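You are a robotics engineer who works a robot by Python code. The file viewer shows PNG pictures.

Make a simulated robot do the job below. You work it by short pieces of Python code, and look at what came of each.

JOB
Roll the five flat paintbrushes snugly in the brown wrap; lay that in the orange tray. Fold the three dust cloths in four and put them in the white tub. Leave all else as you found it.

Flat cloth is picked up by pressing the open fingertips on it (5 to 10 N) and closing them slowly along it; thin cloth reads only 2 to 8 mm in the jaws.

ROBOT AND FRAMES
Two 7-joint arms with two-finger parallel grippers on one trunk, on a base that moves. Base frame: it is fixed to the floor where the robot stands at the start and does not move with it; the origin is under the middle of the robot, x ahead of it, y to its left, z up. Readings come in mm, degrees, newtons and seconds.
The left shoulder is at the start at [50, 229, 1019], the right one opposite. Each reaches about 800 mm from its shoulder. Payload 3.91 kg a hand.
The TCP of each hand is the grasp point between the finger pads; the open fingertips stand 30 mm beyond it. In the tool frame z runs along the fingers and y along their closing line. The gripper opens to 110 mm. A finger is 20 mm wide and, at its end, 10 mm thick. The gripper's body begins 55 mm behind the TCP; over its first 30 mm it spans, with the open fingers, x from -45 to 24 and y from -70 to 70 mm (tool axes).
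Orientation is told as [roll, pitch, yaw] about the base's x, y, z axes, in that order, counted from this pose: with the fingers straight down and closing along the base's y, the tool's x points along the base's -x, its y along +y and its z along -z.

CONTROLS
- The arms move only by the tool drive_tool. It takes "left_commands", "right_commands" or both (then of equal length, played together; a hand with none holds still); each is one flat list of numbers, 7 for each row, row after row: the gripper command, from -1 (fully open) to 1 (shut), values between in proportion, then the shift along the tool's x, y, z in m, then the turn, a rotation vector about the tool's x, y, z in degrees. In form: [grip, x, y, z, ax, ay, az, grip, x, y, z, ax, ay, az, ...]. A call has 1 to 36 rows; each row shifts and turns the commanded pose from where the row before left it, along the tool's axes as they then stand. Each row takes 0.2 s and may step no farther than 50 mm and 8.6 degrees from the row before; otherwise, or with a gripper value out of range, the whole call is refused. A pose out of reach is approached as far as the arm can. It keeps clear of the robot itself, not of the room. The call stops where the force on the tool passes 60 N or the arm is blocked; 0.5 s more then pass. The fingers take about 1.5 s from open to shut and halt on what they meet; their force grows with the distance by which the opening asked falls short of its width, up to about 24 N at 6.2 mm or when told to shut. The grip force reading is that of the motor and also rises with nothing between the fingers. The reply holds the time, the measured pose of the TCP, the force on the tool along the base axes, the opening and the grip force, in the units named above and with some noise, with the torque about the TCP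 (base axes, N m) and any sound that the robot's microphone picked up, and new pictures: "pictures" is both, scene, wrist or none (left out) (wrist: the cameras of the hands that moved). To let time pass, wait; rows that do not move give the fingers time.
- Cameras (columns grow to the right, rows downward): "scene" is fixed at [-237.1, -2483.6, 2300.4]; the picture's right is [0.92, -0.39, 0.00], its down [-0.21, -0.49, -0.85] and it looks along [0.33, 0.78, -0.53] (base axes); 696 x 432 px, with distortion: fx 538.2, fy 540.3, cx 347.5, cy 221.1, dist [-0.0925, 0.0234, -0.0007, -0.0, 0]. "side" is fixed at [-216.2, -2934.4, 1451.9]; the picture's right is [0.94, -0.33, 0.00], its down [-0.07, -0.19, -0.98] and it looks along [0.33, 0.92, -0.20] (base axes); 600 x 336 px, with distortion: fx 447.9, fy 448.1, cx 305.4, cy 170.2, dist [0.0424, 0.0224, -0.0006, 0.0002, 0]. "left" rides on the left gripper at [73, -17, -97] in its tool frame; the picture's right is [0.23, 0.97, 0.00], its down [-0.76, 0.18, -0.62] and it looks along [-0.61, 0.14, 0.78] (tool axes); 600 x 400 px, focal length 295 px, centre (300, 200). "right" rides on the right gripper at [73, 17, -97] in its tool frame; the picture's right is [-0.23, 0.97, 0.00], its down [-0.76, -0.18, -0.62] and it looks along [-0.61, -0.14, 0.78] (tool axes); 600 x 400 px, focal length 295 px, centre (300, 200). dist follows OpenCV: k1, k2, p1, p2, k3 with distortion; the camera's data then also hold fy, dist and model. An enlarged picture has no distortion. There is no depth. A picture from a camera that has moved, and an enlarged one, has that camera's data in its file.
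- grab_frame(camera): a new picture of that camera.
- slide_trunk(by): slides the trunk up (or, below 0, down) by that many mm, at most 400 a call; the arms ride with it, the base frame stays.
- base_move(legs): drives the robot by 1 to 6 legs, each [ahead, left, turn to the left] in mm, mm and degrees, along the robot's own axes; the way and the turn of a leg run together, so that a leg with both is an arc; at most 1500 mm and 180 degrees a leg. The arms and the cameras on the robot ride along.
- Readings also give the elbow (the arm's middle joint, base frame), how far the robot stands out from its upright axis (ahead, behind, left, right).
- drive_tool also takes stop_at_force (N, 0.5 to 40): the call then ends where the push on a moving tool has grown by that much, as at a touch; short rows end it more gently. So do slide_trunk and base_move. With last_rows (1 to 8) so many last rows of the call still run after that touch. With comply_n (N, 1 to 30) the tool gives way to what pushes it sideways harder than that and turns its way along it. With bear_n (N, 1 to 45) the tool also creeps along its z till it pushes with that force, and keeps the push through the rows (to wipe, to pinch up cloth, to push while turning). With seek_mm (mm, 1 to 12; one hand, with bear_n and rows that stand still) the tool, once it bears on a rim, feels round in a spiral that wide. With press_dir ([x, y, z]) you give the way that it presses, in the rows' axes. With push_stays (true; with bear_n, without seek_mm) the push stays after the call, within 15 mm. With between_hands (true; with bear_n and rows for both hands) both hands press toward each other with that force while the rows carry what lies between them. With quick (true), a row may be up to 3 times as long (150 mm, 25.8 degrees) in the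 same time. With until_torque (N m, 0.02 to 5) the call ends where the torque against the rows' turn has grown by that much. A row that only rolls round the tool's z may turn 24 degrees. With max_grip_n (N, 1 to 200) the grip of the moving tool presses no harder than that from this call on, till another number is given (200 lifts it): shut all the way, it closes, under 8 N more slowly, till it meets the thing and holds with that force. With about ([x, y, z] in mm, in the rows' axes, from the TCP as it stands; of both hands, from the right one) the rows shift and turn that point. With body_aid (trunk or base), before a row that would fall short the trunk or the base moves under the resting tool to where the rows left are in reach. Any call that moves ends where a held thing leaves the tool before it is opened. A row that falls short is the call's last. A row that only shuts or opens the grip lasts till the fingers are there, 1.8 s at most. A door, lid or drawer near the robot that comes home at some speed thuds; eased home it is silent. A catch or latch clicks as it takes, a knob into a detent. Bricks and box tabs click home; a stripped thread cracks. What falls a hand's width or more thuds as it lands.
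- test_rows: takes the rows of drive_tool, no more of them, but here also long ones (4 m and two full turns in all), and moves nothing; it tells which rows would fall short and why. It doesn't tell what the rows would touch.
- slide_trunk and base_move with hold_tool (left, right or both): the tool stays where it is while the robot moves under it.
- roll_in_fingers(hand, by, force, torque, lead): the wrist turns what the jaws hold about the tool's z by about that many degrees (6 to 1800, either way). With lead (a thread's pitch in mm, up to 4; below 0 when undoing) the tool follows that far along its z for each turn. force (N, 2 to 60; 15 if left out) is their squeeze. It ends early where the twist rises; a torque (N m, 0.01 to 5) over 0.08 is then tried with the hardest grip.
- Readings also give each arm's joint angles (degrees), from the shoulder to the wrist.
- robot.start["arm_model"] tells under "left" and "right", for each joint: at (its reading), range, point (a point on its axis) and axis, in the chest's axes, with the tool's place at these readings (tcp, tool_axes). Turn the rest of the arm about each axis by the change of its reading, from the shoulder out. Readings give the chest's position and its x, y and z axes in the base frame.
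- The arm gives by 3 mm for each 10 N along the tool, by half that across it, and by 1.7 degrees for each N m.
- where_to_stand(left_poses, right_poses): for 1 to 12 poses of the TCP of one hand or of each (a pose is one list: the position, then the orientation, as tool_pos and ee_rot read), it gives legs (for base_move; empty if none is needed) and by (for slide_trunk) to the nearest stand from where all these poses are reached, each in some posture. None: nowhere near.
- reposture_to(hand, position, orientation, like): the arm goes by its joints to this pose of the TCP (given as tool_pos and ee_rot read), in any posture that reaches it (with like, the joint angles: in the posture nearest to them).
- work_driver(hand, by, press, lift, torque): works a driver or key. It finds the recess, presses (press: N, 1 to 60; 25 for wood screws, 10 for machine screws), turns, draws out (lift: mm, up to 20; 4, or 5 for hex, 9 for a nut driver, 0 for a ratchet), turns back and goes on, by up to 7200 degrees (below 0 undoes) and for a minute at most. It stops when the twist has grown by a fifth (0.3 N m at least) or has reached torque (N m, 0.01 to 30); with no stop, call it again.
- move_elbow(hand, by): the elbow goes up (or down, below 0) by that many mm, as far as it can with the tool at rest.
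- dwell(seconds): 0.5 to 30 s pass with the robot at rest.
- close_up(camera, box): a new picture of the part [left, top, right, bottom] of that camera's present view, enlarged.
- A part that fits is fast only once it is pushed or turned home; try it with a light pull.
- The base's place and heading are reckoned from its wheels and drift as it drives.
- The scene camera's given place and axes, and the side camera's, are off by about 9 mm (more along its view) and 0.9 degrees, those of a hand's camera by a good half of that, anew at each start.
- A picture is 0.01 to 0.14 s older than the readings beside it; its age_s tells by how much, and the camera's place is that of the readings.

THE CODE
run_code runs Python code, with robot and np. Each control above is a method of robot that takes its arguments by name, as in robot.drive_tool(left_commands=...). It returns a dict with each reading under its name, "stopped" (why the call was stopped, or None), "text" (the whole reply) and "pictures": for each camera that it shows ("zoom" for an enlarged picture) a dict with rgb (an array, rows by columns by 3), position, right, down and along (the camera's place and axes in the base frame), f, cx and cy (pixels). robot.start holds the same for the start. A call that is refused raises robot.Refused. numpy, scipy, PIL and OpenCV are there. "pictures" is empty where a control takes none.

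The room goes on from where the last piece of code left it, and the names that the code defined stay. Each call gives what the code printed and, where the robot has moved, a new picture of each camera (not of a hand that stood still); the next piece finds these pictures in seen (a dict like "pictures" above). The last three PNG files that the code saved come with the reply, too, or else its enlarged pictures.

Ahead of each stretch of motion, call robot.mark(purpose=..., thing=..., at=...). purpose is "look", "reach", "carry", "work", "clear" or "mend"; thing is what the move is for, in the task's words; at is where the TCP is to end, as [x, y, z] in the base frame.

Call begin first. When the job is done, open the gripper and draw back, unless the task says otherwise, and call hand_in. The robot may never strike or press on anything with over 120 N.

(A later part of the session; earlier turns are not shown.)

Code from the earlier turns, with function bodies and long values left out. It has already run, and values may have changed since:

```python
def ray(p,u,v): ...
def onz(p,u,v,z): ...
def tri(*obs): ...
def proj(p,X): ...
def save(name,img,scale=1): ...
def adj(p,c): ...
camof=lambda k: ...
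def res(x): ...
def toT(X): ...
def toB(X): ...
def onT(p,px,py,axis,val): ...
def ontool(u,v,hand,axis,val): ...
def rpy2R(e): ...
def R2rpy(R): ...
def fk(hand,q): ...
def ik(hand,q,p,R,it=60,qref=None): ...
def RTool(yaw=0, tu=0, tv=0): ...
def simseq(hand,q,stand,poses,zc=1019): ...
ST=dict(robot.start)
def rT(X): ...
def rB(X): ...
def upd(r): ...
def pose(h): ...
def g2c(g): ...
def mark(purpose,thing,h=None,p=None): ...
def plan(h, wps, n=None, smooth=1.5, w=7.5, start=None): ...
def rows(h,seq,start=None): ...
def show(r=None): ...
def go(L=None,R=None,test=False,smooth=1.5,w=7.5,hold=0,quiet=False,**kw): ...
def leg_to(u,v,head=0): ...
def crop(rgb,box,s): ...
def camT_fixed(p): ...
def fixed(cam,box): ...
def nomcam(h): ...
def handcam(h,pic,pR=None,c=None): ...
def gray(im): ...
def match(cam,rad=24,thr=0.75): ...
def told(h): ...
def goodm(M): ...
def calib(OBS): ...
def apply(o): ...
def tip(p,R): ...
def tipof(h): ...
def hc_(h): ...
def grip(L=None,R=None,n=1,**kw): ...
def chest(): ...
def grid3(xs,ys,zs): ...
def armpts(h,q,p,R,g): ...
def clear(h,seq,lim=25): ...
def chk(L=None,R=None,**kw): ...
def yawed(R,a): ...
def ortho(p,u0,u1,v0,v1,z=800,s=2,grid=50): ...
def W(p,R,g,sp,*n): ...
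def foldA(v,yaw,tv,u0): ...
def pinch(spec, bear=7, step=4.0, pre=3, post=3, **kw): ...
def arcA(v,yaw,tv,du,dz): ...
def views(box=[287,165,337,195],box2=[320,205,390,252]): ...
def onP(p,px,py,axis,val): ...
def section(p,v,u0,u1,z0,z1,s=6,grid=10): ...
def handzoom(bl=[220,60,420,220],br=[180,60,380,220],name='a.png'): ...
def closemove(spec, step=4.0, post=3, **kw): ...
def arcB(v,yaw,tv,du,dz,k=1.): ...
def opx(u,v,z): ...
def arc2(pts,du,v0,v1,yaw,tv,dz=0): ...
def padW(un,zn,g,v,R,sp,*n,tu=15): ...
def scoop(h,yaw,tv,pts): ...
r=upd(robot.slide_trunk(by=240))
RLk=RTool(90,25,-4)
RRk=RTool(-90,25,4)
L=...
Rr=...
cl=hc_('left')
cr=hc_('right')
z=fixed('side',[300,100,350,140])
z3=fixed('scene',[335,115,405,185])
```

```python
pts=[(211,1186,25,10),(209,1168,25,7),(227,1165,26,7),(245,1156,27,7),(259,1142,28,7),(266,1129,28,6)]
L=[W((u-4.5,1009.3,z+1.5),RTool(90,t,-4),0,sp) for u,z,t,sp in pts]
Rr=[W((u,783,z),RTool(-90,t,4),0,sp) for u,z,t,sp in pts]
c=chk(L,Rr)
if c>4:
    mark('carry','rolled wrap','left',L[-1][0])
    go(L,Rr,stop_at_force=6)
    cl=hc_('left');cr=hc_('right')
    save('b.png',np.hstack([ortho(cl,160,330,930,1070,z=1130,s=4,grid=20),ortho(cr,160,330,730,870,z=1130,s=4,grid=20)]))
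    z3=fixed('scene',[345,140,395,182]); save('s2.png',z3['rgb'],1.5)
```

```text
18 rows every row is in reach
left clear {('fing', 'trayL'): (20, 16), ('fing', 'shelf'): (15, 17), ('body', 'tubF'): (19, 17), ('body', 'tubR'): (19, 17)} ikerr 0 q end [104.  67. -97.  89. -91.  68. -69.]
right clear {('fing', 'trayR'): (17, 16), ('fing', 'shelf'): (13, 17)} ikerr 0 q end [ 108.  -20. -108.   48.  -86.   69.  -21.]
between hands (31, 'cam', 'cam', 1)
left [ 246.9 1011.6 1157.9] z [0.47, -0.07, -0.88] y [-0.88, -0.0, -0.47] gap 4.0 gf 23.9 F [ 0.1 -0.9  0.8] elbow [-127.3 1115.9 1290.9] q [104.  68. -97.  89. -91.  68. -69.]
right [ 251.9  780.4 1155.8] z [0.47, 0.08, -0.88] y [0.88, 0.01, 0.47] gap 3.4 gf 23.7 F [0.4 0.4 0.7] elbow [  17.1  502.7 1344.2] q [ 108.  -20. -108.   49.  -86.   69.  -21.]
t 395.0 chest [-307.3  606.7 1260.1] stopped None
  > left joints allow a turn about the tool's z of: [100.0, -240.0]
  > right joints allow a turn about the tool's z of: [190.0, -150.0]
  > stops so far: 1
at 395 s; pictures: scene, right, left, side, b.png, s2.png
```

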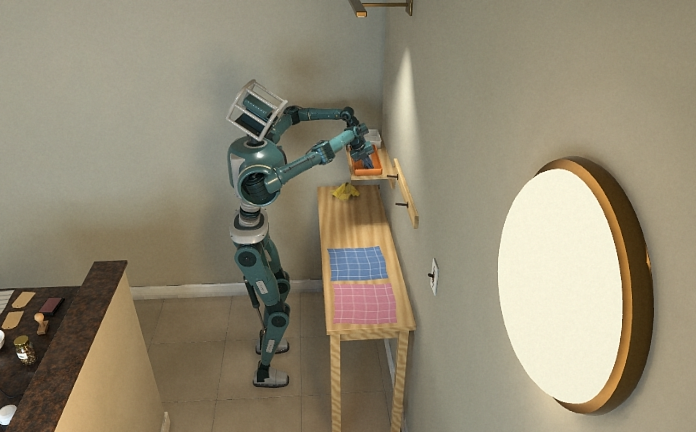

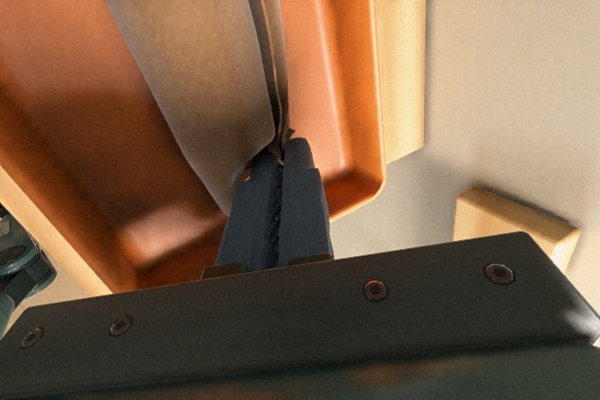

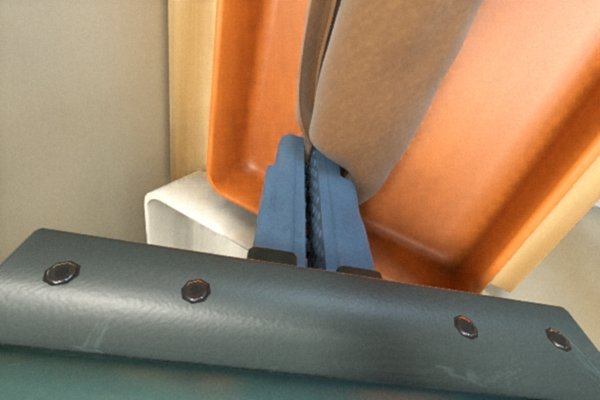

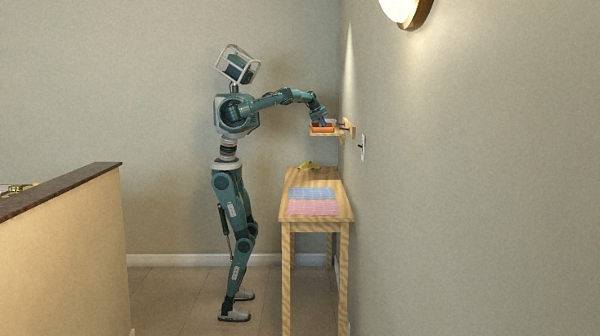

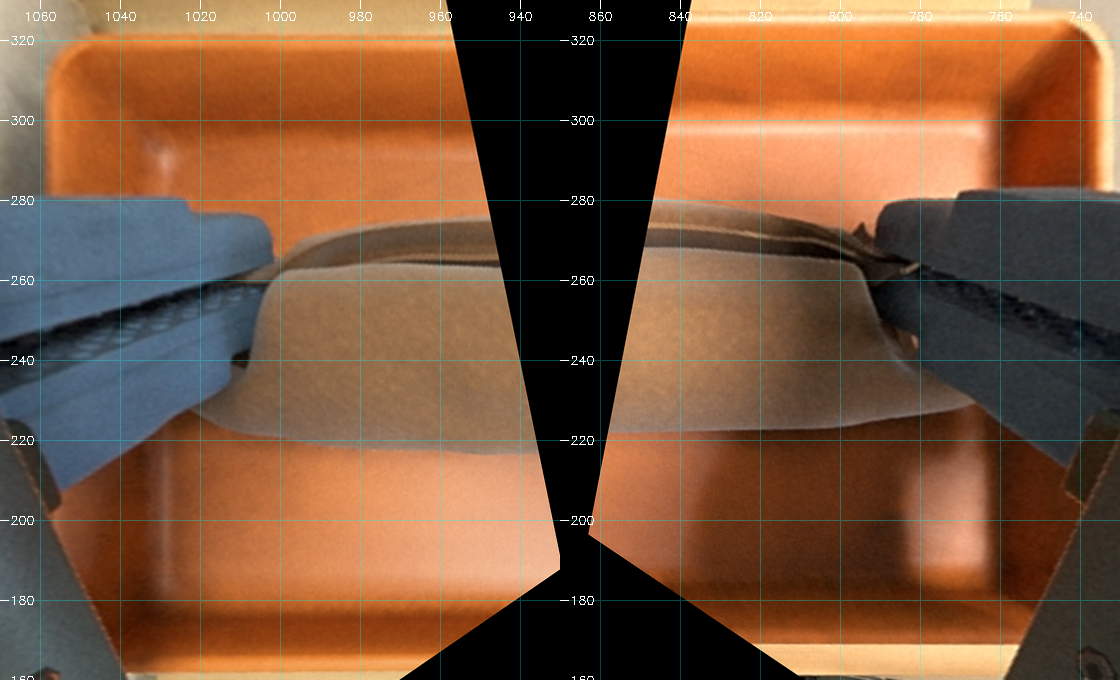

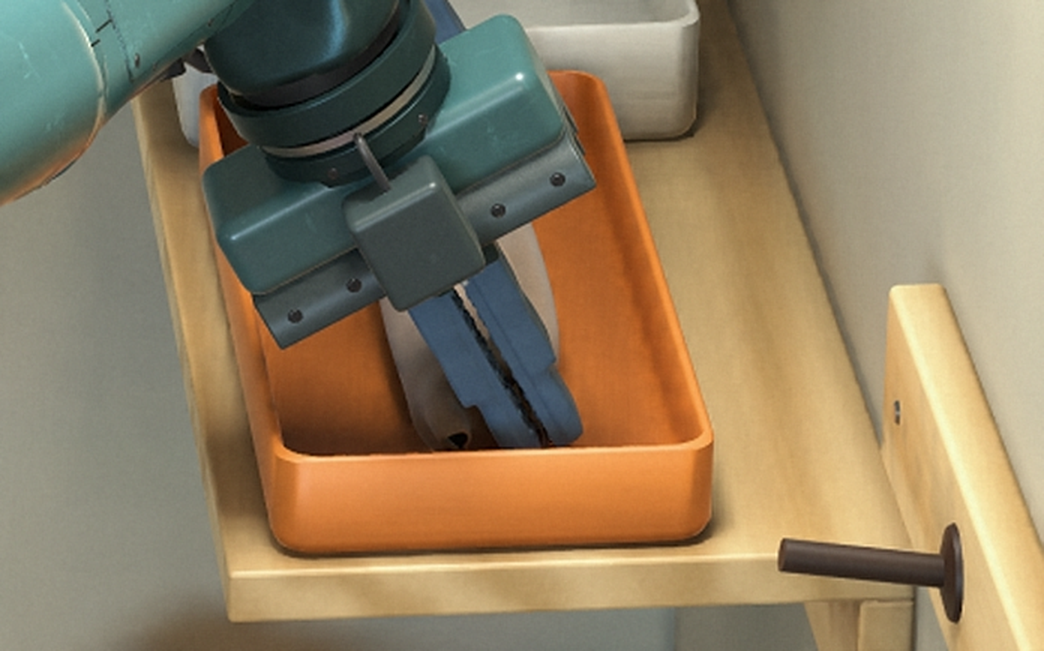

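```python
RLk=RTool(90,28,-4); RRk=RTool(-90,28,4)
L=[W((265,1009.5,1133),RLk,15,2,3),W((262,1012,1150),RLk,17,6),W((240,1010,1195),RTool(90,26,-6),20,14)]
Rr=[W((269.5,782.5,1131.5),RRk,15,2,3),W((266,780,1149),RRk,17,6),W((242,778,1195),RTool(-90,26,6),20,14)]
c=chk(L,Rr)
if c>4:
    mark('clear','rolled wrap','left',L[-1][0])
    go(L,Rr,stop_at_force=8)
    cl=hc_('left');cr=hc_('right')
    save('b.png',np.hstack([ortho(cl,160,330,910,1070,z=1130,s=4,grid=20),ortho(cr,160,330,730,890,z=1130,s=4,grid=20)]))
    z3=fixed('scene',[345,140,395,182]); save('s2.png',z3['rgb'],1.5)
```

```text
12 rows every row is in reach
left clear {('body', 'tubF'): (20, 0), ('body', 'tubR'): (20, 0), ('fing', 'shelf'): (13, 2), ('fing', 'trayL'): (19, 6)} ikerr 0 q end [111.  68. -94.  87. -86.  79. -72.]
right clear {('fing', 'shelf'): (12, 2), ('fing', 'trayR'): (16, 7), ('fing', 'trayB'): (23, 3)} ikerr 0 q end [ 116.  -16. -103.   53.  -80.   74.  -22.]
between hands (33, 'cam', 'cam', 3)
left [ 227.5 1012.9 1220.9] z [0.43, -0.1, -0.9] y [-0.9, 0.0, -0.44] gap 18.6 gf 0.0 F [ 0.3 -0.5  0.2] elbow [-132.7 1116.1 1306.1] q [110.  68. -93.  87. -86.  79. -72.]
right [ 229.   775.3 1222.2] z [0.43, 0.1, -0.89] y [0.9, -0.0, 0.44] gap 18.9 gf 0.0 F [ 0.4 -0.2 -0.3] elbow [   9.9  486.6 1380. ] q [ 115.  -16. -102.   52.  -81.   75.  -22.]
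t 399.5 chest [-307.1  606.8 1260.1] stopped None
  > left joints allow a turn about the tool's z of: [100.0, -240.0]
  > right joints allow a turn about the tool's z of: [190.0, -150.0]
  > stops so far: 1
at 399 s; pictures: scene, right, left, side, b.png, s2.png
```

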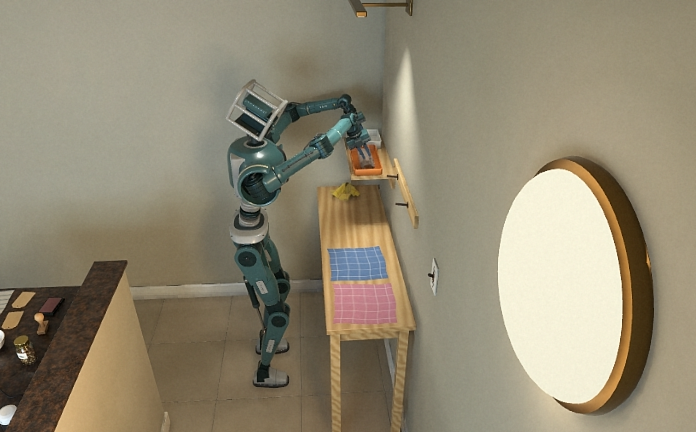

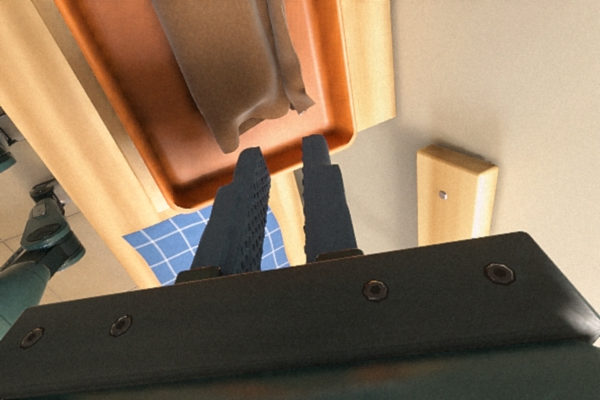

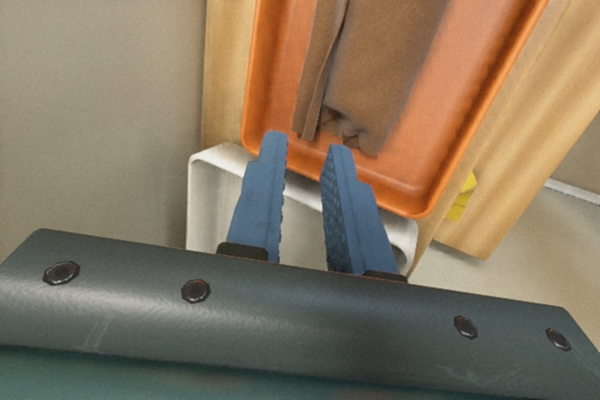

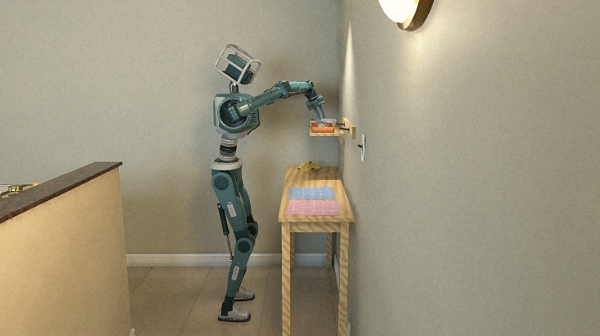

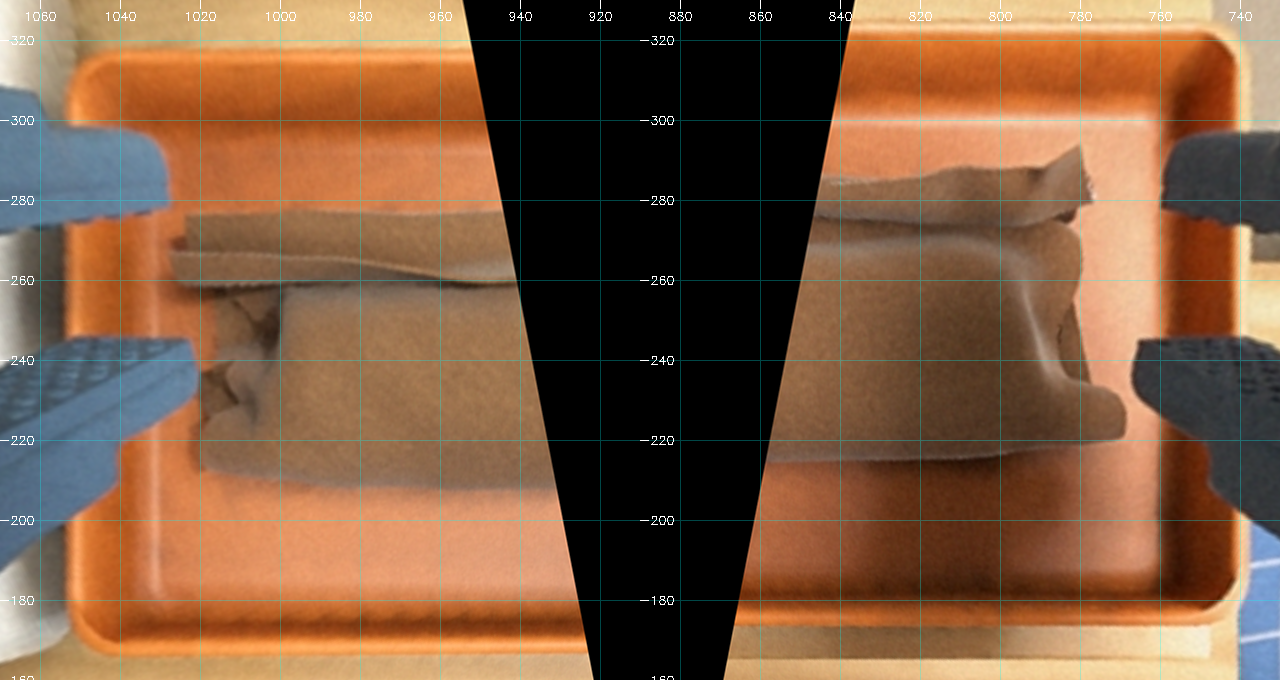

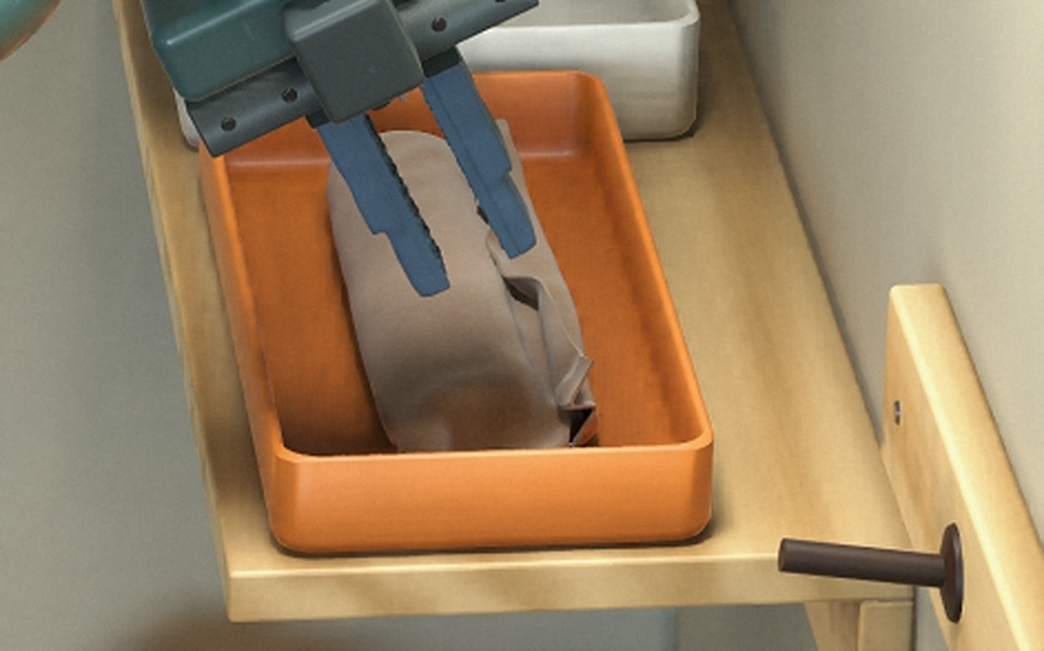

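```python
z3=fixed('scene',[320,235,405,332]); save('s2.png',ortho(z3,0,340,0,620,z=801,s=2,grid=50))
z4=fixed('scene',[322,240,394,286]); save('s.png',ortho(z4,0,330,300,610,z=801,s=3,grid=20))
RLc=RTool(90,0,-4); RRc=RTool(-90,0,4)
for zc in (1260,1180):
    print('chest',zc)
    q=simseq('left',np.array(ST['left_joint angles'],float),(-307,607),[(tip((120,750,1200),RLc),RLc),(tip((160,572,803),RLc),RLc),(tip((205,572,945),RLc),RLc),(tip((70,572,808),RTool(90,40,-4)),RTool(90,40,-4)),(tip((135,455,803),RTool(0,0,0)),RTool(0,0,0)),(tip((80,700,1100),RTool(45,10,0)),RTool(45,10,0)),(tip((190,1150,1300),RTool(90,20,0)),RTool(90,20,0)),(tip((325,1150,1125),RTool(90,28,0)),RTool(90,28,0))],zc=zc)
    q=simseq('right',np.array(ST['right_joint angles'],float),(-307,607),[(tip((120,520,1200),RRc),RRc),(tip((165,335,803),RRc),RRc),(tip((210,335,945),RRc),RRc),(tip((75,335,808),RTool(-90,40,4)),RTool(-90,40,4))],zc=zc)
```

```text
chest 1260
left [ 120.   752.1 1229.9] q [114.  40. -92. 102. -67.  96. -26.] err 0 0 elbow [ -29. 1020. 1363.] wrist [ 120.  765. 1419.]
left [160.  574.1 832.9] q [  72.    1. -111.   63.  -95.   60.  -24.] err 0 0 elbow [  37.  825. 1159.] wrist [ 160.  587. 1022.]
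left [205.  574.1 974.9] q [  86.    4. -103.   66.  -86.   73.  -28.] err 0 0 elbow [  53.  837. 1235.] wrist [ 205.  587. 1164.]
left [ 50.8 574.1 830.9] q [  72.   -2. -132.  101. -158.   78.   43.] err 0 0 elbow [  33.  809. 1151.] wrist [-71. 587. 976.]
left [135. 455. 833.] q [  63.  -23. -101.   34. -105.   70. -118.] err 7 1 elbow [ -12.  697. 1130.] wrist [ 138.  460. 1021.]
left [  74.8  700.  1129.5] q [ 99.  35. -89. 122. -90.  91. -49.] err 0 0 elbow [   4.  998. 1304.] wrist [  42.  700. 1317.]
left [ 179.7 1150.  1328.2] q [118.  65. -80.  61. -95. 106. -94.] err 0 0 elbow [-127. 1109. 1332.] wrist [ 115. 1150. 1507.]
left [ 310.9 1150.  1151.5] q [  93.   56.  -82.   47.  -92.   72. -100.] err 0 0 elbow [ -68. 1082. 1273.] wrist [ 222. 1150. 1319.]
right [ 120.   517.9 1229.9] q [120.  31. -99.  99. -62.  89. -23.] err 0 0 elbow [ -15.  237. 1394.] wrist [ 120.  505. 1419.]
right [165.  332.9 832.9] q [  79.   44. -119.   82.  -90.   50.  -51.] err 0 0 elbow [ -27.  177. 1205.] wrist [ 165.  320. 1022.]
right [210.  332.9 974.9] q [  94.   46. -114.   84.  -81.   67.  -55.] err 0 0 elbow [ -28.  168. 1268.] wrist [ 210.  320. 1164.]
right [ 55.8 332.9 830.9] q [ -25.   11.    5.  118. -164.   54.  -91.] err 0 0 elbow [-367.  317.  976.] wrist [-66. 320. 976.]
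chest 1180
left [ 120.   752.1 1229.9] q [122.  36. -89.  92. -61. 104. -29.] err 0 0 elbow [ -35. 1003. 1319.] wrist [ 120.  765. 1419.]
left [160.  574.1 832.9] q [  82.    5. -109.   74.  -91.   65.  -20.] err 0 0 elbow [  49.  846. 1130.] wrist [ 160.  587. 1022.]
left [205.  574.1 974.9] q [  94.    5. -100.   69.  -81.   79.  -27.] err 0 0 elbow [  53.  844. 1200.] wrist [ 205.  587. 1164.]
left [ 50.8 574.1 830.9] q [  84.   -2. -127.  113. -148.   81.   44.] err 0 0 elbow [  50.  810. 1138.] wrist [-71. 587. 976.]
left [135. 455. 833.] q [  84.  -21. -118.   51.  -78.   66. -110.] err 0 0 elbow [  24.  709. 1139.] wrist [ 135.  455. 1023.]
left [  74.8  700.  1129.5] q [ 138.   30. -116.  116.  -62.   73.  -60.] err 0 0 elbow [ -64.  974. 1380.] wrist [  42.  700. 1317.]
left [ 179.7 1150.  1328.2] q [ 145.   50. -126.   41.  -70.  102. -104.] err 0 0 elbow [-125. 1061. 1348.] wrist [ 115. 1150. 1507.]
left [ 310.9 1150.  1151.5] q [ 118.   49. -122.   38.  -64.   71. -105.] err 0 0 elbow [ -61. 1058. 1272.] wrist [ 222. 1150. 1319.]
right [ 120.   517.9 1229.9] q [125.  28. -94.  89. -57.  99. -26.] err 0 0 elbow [ -24.  252. 1342.] wrist [ 120.  505. 1419.]
right [165.  332.9 832.9] q [  87.   50. -115.   92.  -90.   60.  -49.] err 0 0 elbow [ -44.  153. 1161.] wrist [ 165.  320. 1022.]
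right [210.  332.9 974.9] q [ 101.   48. -109.   87.  -79.   77.  -54.] err 0 0 elbow [ -39.  159. 1215.] wrist [ 210.  320. 1164.]
right [ 55.8 332.9 830.9] q [ -22.   46.  -10.  132. -164.   59.  -51.] err 2 1 elbow [-319.  157.  971.] wrist [-66. 319. 976.]
at 399 s; pictures: s2.png, s.png
```

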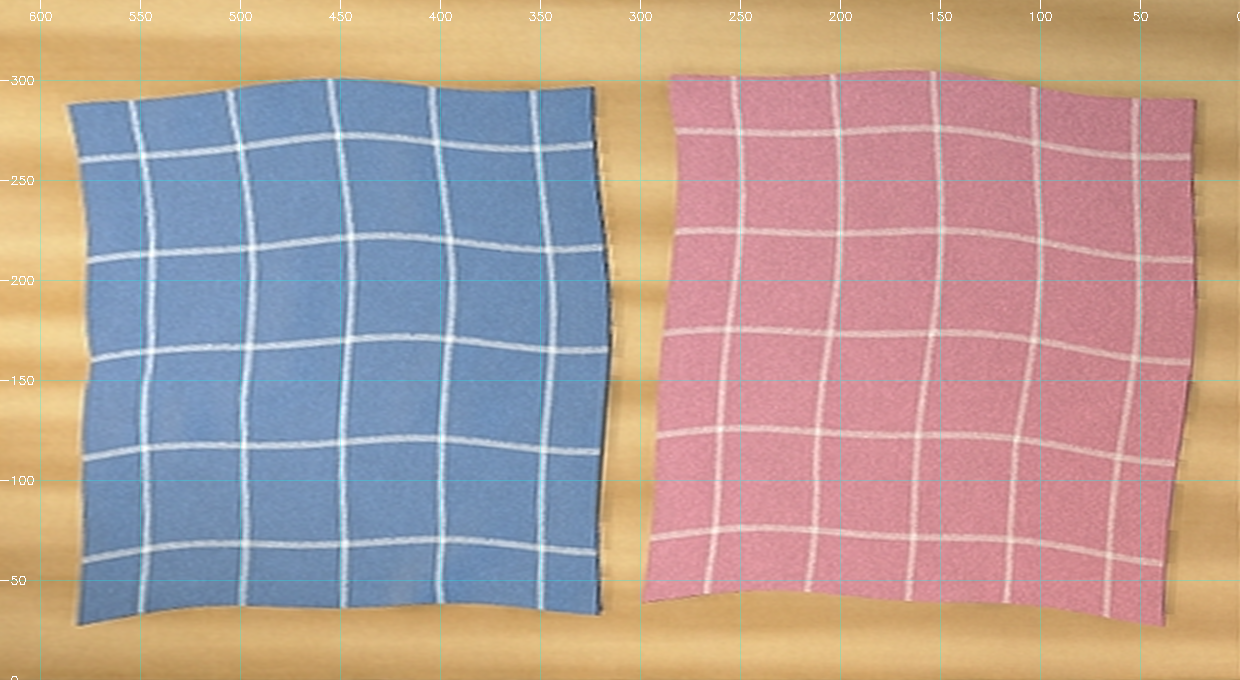

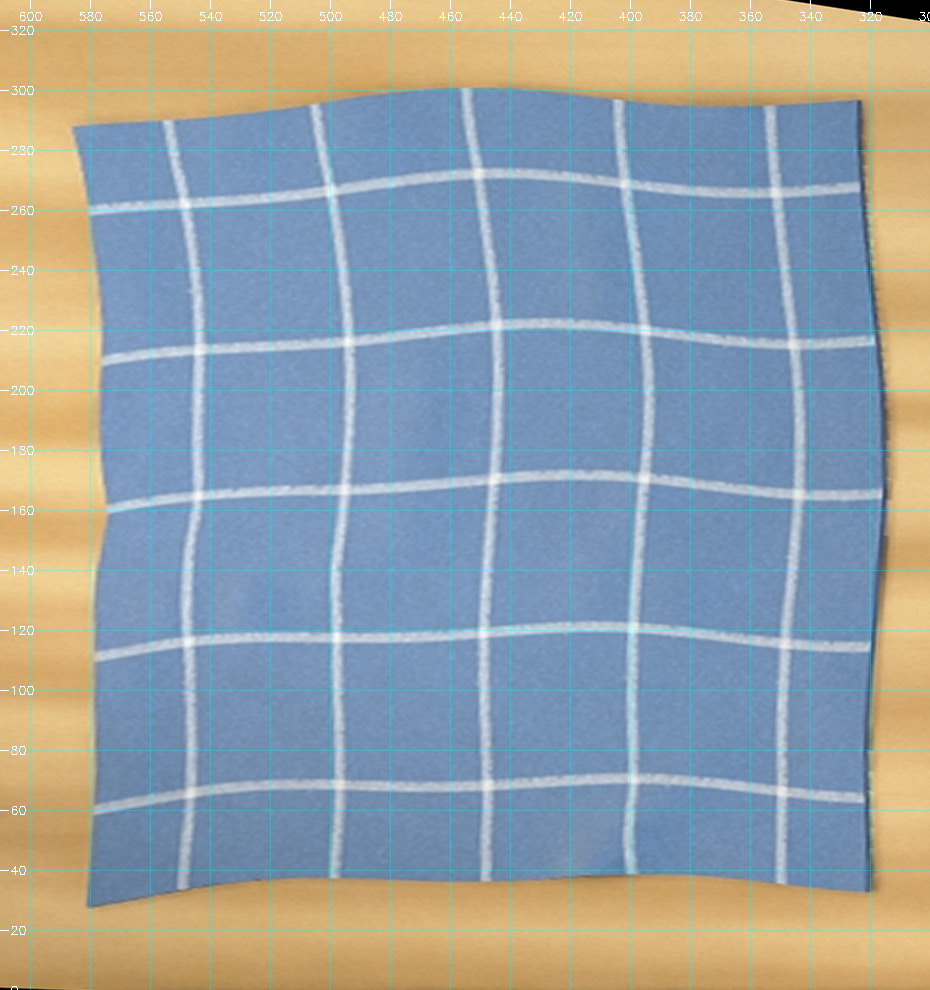

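```python
RLc=RTool(90,0,-3); RRc=RTool(-90,0,3)
L=[W((150,950,1205),RTool(90,20,-6),24,35),W((75,800,1170),RTool(90,10,-5),28,45),W((90,640,1040),RTool(90,4,-4),30,45),W((158,566,892),RLc,32,32)]
Rr=[W((150,700,1205),RTool(-90,20,6),24,35),W((85,540,1170),RTool(-90,10,5),28,45),W((100,390,1040),RTool(-90,4,4),30,45),W((164,326,892),RRc,32,32)]
c=chk(L,Rr)
if c>8:
    mark('reach','blue dust cloth','left',tip((160,563,803),RLc))
    go(L,Rr)
    r=upd(robot.slide_trunk(by=-60)); show(r)
    cl=hc_('left');cr=hc_('right')
    save('b.png',np.hstack([ortho(cl,20,310,490,620,z=801,s=3.5,grid=20),ortho(cr,20,310,280,410,z=800,s=3.5,grid=20)]))
    z3=fixed('scene',[345,135,395,182]); save('s2.png',z3['rgb'],1.5)
```

```text
19 rows every row is in reach
left clear {} ikerr 0 q end [  82.    4. -107.   74.  -92.   68.  -19.]
right clear {} ikerr 0 q end [  92.   51. -121.   93.  -88.   59.  -49.]
between hands (40, 'cam', 'cam', 18)
left [158.  567.2 922.6] z [0.0, -0.05, -1.0] y [-1.0, -0.0, -0.0] gap 30.7 gf 0.0 F [-0.  -0.5  0. ] elbow [  47.6  841.4 1213. ] q [  83.    4. -108.   74.  -92.   68.  -19.]
right [164.9 323.5 922.8] z [-0.0, 0.05, -1.0] y [1.0, 0.0, -0.0] gap 31.0 gf 0.0 F [0.5 0.1 0.1] elbow [ -41.8  152.5 1263.1] q [  94.   50. -123.   93.  -87.   58.  -49.]
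t 403.7 chest [-307.   606.5 1258.7] stopped None
  > left joints allow a turn about the tool's z of: [150.0, -190.0]
  > right joints allow a turn about the tool's z of: [220.0, -120.0]
  > stops so far: 1
left [158.3 567.  863.1] z [0.0, -0.05, -1.0] y [-1.0, -0.0, -0.0] gap 30.7 gf 0.1 F [ 0.5 -0.5  0. ] elbow [  47.6  841.5 1153. ] q [  82.    4. -108.   74.  -92.   68.  -19.]
right [164.8 323.3 863.4] z [0.0, 0.05, -1.0] y [1.0, 0.0, 0.0] gap 31.0 gf 0.0 F [ 0.2  0.1 -0.1] elbow [ -42.6  151.3 1202. ] q [  94.   50. -122.   93.  -87.   58.  -49.]
t 405.0 chest [-306.9  606.9 1199.9] stopped None
  > stops so far: 1
at 405 s; pictures: scene, right, left, side, b.png, s2.png
```

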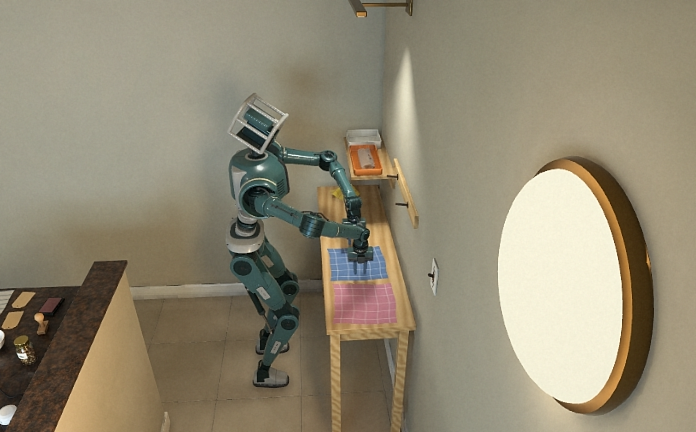

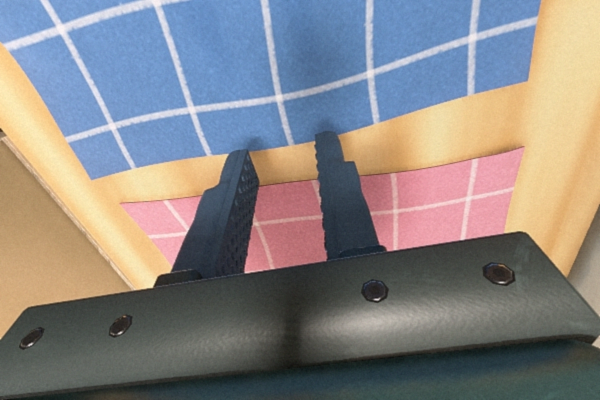

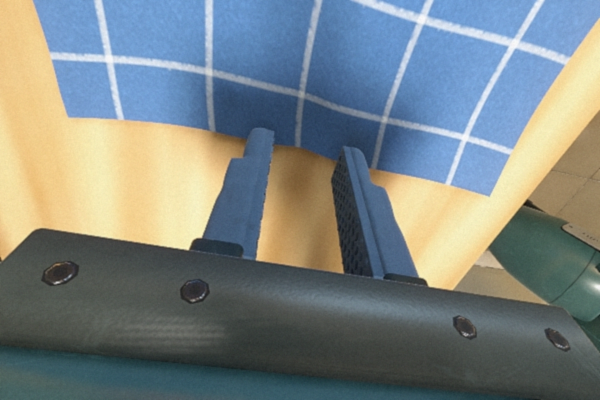

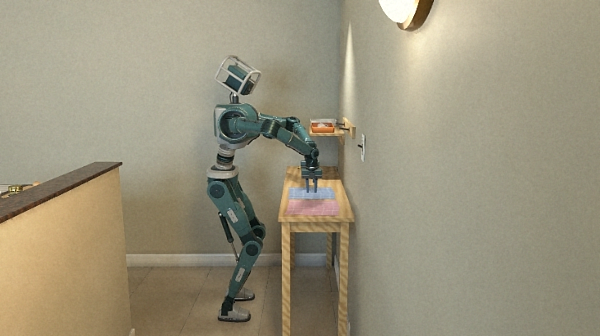

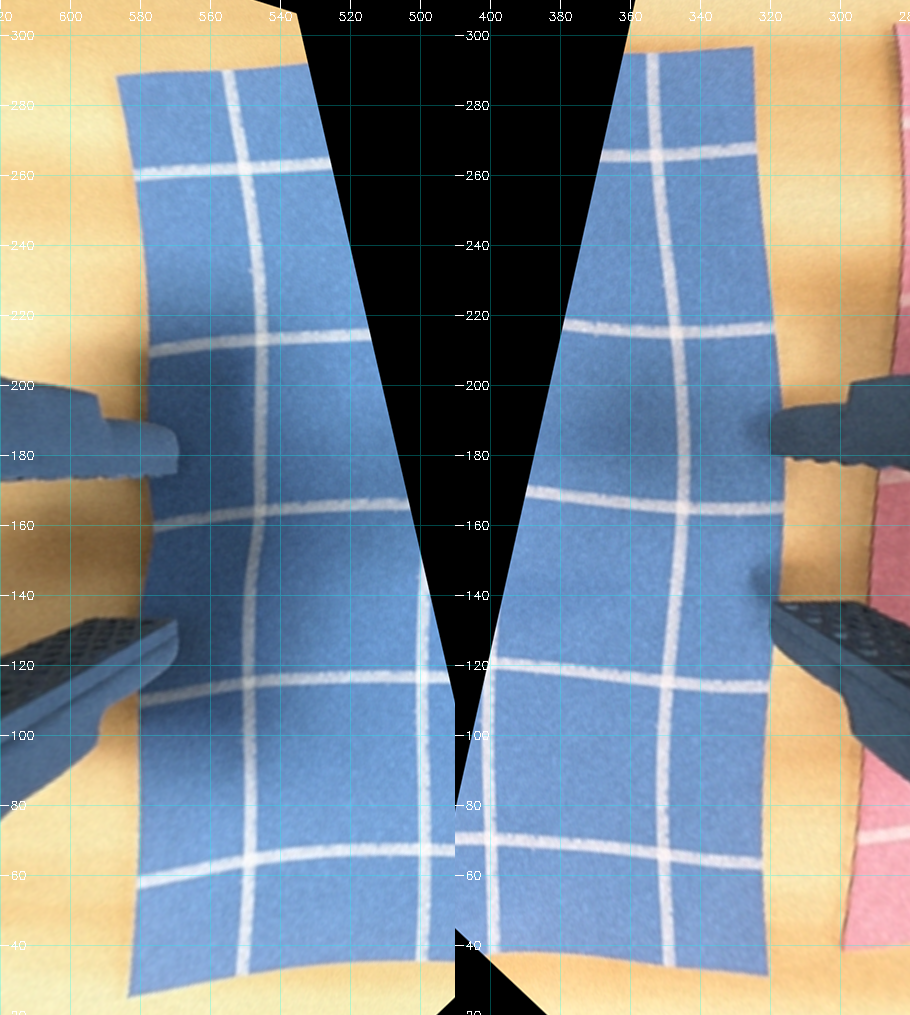

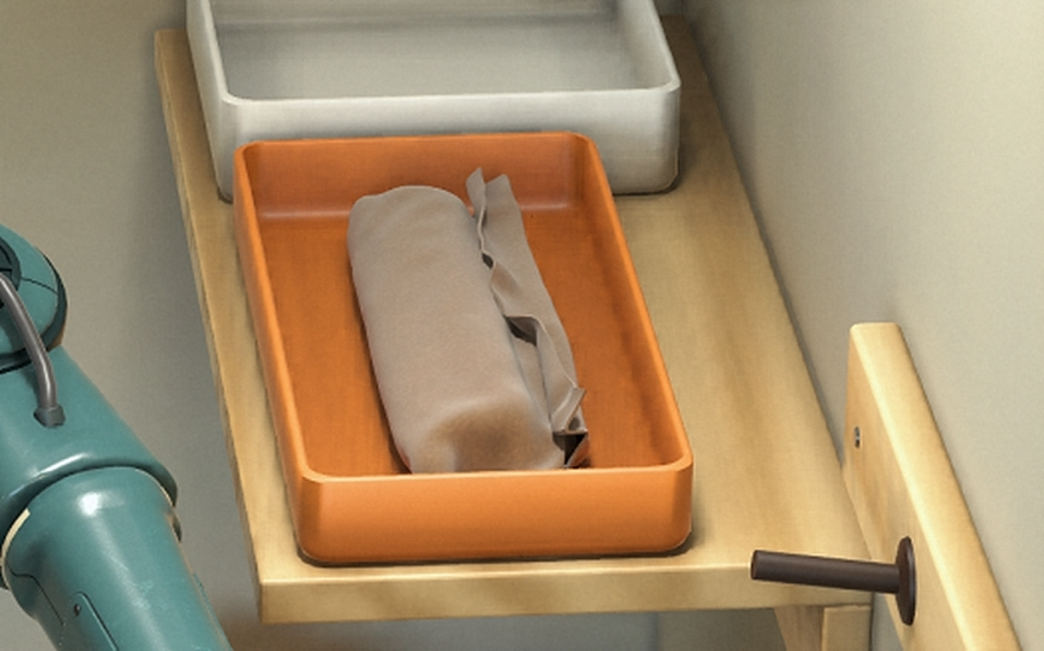

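```python
RLc=RTool(92,0,-2); RRc=RTool(-90,0,2)
L=[W((159.3,565,812),RLc,31,12),W((159.3,565,802.5),RLc,31,6)];Rr=[W((164,328,812),RRc,31,12),W((164,328,801.5),RRc,31,6)]
go(L,Rr,stop_at_force=6,quiet=True); print(tipof('left'),tipof('right'),ST['left_contact_force'],ST['right_contact_force'])
mark('work','blue dust cloth','left',tip((159.3,565,802),RLc))
pinch({'left':None,'right':None},max_grip_n=15,pre=3,post=2)
handzoom(name='b.png')
```

```text
[159. 565. 802.] [163.9 328.3 800.3] [-0.1, -0.6, -0.1] [0.3, -0.4, 0.1]
left [159.1 565.2 831.1] z [-0.0, -0.04, -1.0] y [-1.0, -0.04, 0.0] gap 2.5 gf 14.5 F [-0.3  0.1  7.8] elbow [  44.6  828.7 1132.8] q [  79.    2. -109.   69.  -93.   66.  -19.]
right [164.  328.  829.3] z [0.0, 0.03, -1.0] y [1.0, 0.0, 0.0] gap 2.5 gf 13.8 F [0.2 0.4 7.8] elbow [ -31.7  162.7 1185.1] q [  89.   48. -123.   90.  -89.   55.  -47.]
t 411.3 chest [-308.1  607.5 1200. ] stopped None
  > left joints allow a turn about the tool's z of: [150.0, -190.0]
  > right joints allow a turn about the tool's z of: [220.0, -120.0]
  > stops so far: 1
left tip [159.1 564.1 801.1]
right tip [164.1 329.1 799.3]
at 411 s; pictures: scene, right, left, side, b.png
```

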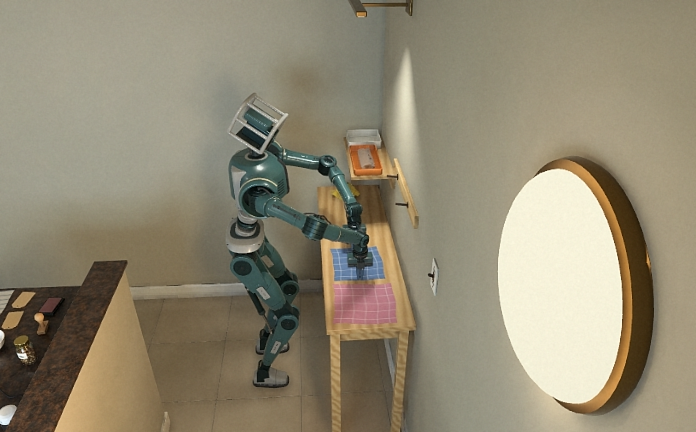

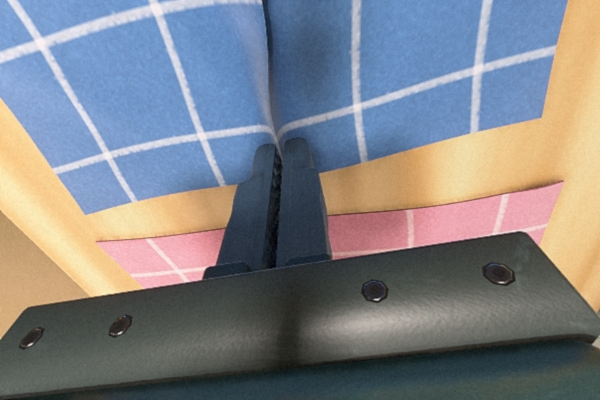

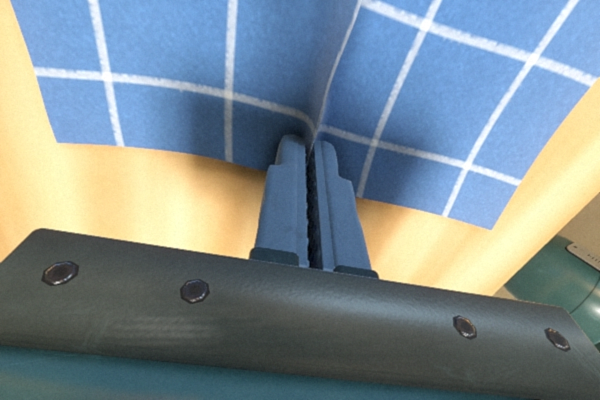

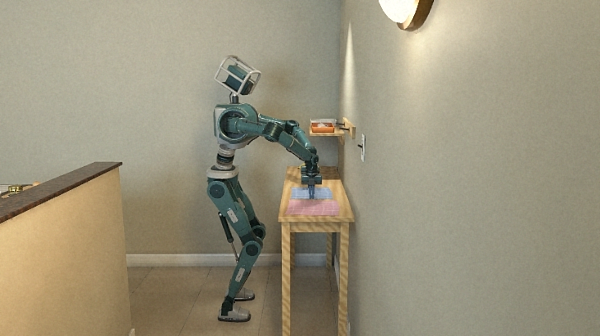

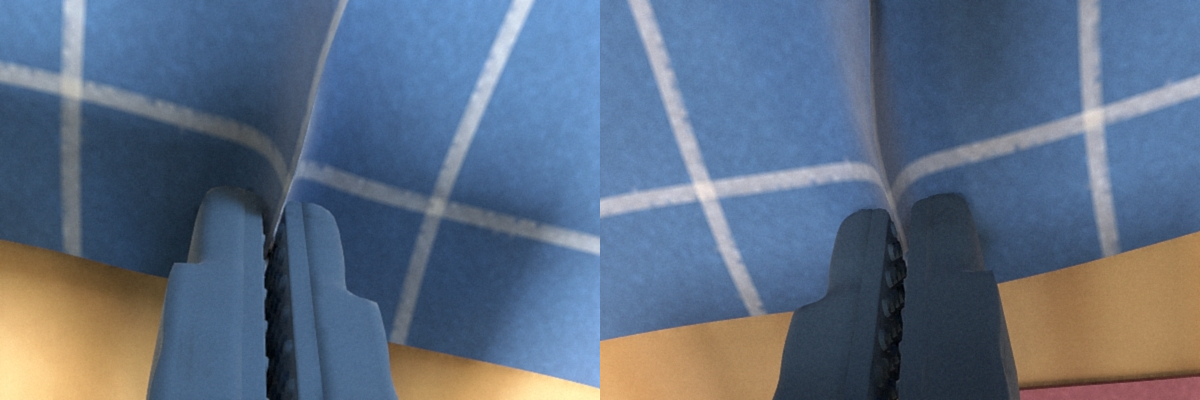

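```python
RLc=RTool(90,8,-2); RRc=RTool(-90,8,2)
L=[W((162,566,850),RTool(91,2,-2),0,14),W((185,578,915),RTool(90,6,-2),0,18),W((228,596,940),RLc,0,14)]
Rr=[W((166,330,848.5),RTool(-90,2,2),0,14),W((187,342,913.5),RTool(-90,6,2),0,18),W((229,360,938.5),RRc,0,14)]
c=chk(L,Rr)
if c>8:
    mark('work','blue dust cloth','left',L[-1][0])
    go(L,Rr,smooth=2)
    z=fixed('side',[290,155,345,212]); save('s.png',section(z,350,100,330,785,960,s=4))
    z3=fixed('scene',[325,225,405,290]); save('s2.png',z3['rgb'],1.3)
```

```text
13 rows every row is in reach
left clear {} ikerr 0 q end [  93.    8. -103.   73.  -90.   73.  -25.]
right clear {} ikerr 0 q end [ 103.   46. -117.   91.  -85.   65.  -46.]
between hands (31, 'cam', 'cam', 0)
left [224.5 598.  965.8] z [0.13, -0.04, -0.99] y [-0.99, -0.0, -0.13] gap 2.5 gf 15.2 F [-0.1 -0.8 -0.2] elbow [  50.4  864.5 1208.8] q [  92.    8. -103.   73.  -90.   73.  -25.]
right [225.4 358.2 964.1] z [0.13, 0.04, -0.99] y [0.99, -0.0, 0.13] gap 2.5 gf 13.7 F [ 0.  -0.1 -0.4] elbow [ -26.3  171.7 1239. ] q [ 102.   46. -116.   91.  -85.   66.  -46.]
t 414.4 chest [-306.8  606.6 1199.6] stopped None
  > left joints allow a turn about the tool's z of: [140.0, -190.0]
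  > right joints allow a turn about the tool's z of: [220.0, -120.0]
  > stops so far: 1
at 415 s; pictures: scene, right, left, side, s.png, s2.png
```

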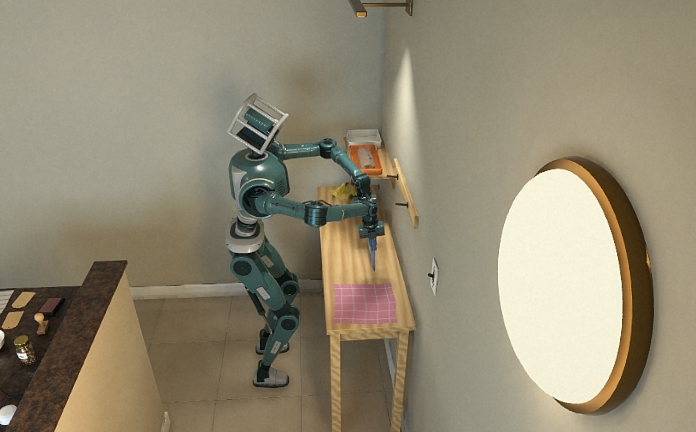

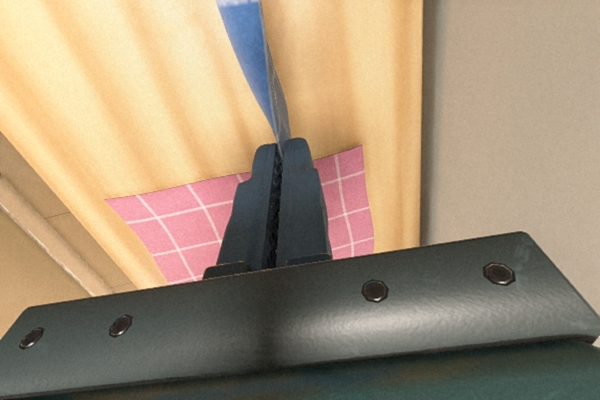

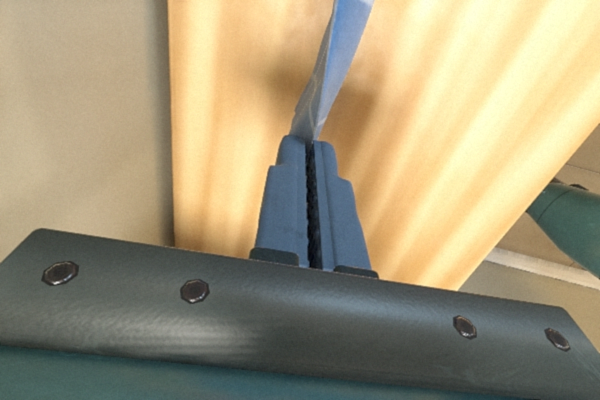

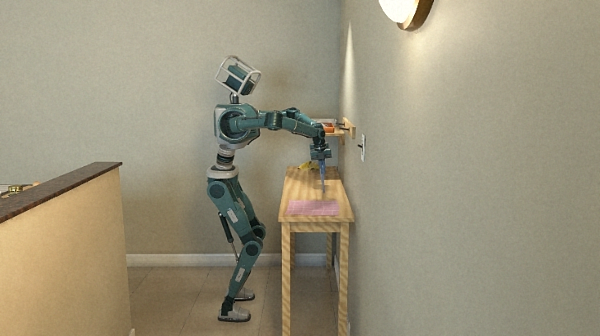

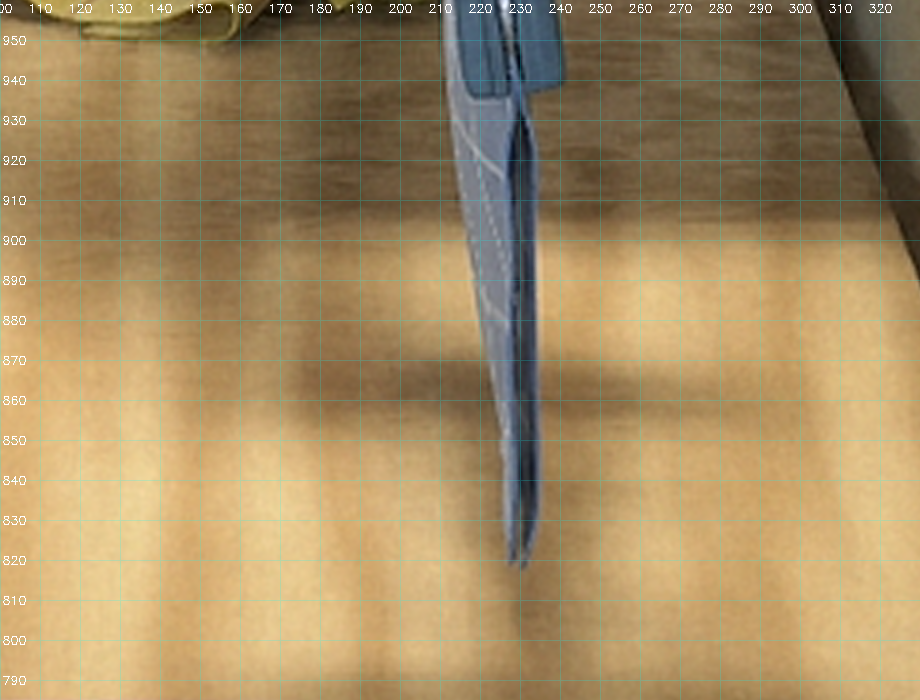

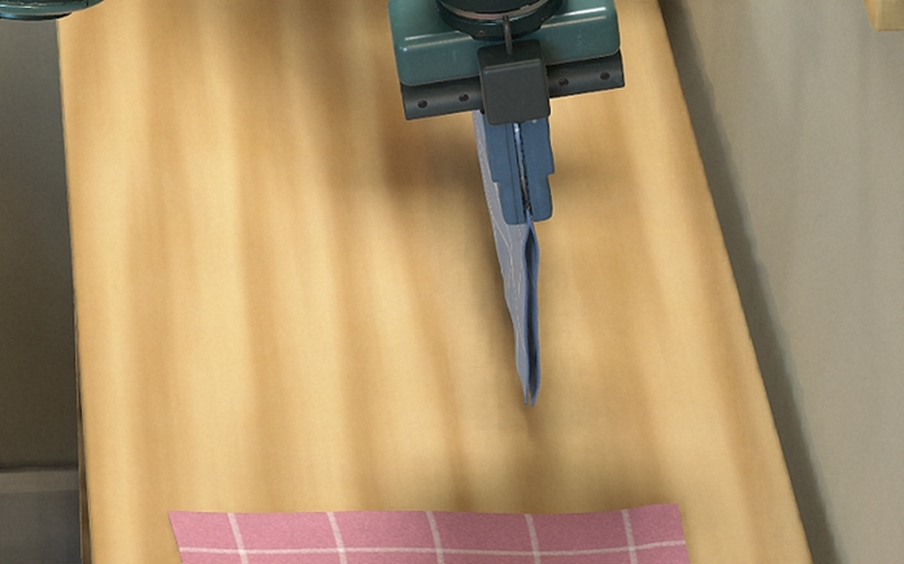

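```python
def lay(u0,vL,vR,dzL=1.5,z0=800,l=117,tu1=30):
    pts=[(u0-6,z0+l+5,10,12),(u0-25,z0+l-7,13,14),(u0-58,z0+l*0.72,18,17),(u0-93,z0+l*0.42,24,17),(u0-119,z0+20,tu1,13),(u0-132,z0+7,tu1,8)]
    return ([W((u,vL,z+dzL),RTool(90,t,-2),0,sp) for u,z,t,sp in pts],[W((u+0.5,vR,z),RTool(-90,t,2),0,sp) for u,z,t,sp in pts])
L,Rr=lay(228,597,361)
c=chk(L,Rr)
if c>8:
    mark('work','blue dust cloth','left',L[-1][0])
    go(L,Rr)
    z=fixed('side',[290,180,335,208]); save('s.png',section(z,350,60,260,785,870,s=5.5))
    z3=fixed('scene',[325,235,395,285]); save('s2.png',z3['rgb'],1.3)
```

```text
16 rows every row is in reach
left clear {('fore', 'trayF'): (24, 0), ('fore', 'trayR'): (24, 0)} ikerr 0 q end [  82.    7. -122.  108. -141.   72.   29.]
right clear {} ikerr 0 q end [  82.   61. -127.  126. -159.   54.    6.]
between hands (31, 'cam', 'cam', 2)
left [ 80.6 597.8 833.4] z [0.5, -0.03, -0.86] y [-0.87, 0.0, -0.5] gap 2.5 gf 14.1 F [ 0.  -0.7  0.1] elbow [  46.3  860.9 1146. ] q [  82.    7. -123.  108. -141.   72.   29.]
right [ 81.5 360.  832.4] z [0.5, 0.03, -0.87] y [0.87, 0.0, 0.5] gap 2.5 gf 13.2 F [ 0.8 -0.1 -0.1] elbow [-103.7  110.8 1151.9] q [  76.   63. -120.  126. -158.   55.    2.]
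t 418.7 chest [-306.7  606.5 1199.1] stopped None
  > left joints allow a turn about the tool's z of: [230.0, -170.0]
  > right joints allow a turn about the tool's z of: [190.0, -190.0]
  > stops so far: 1
at 419 s; pictures: scene, right, left, side, s.png, s2.png
```

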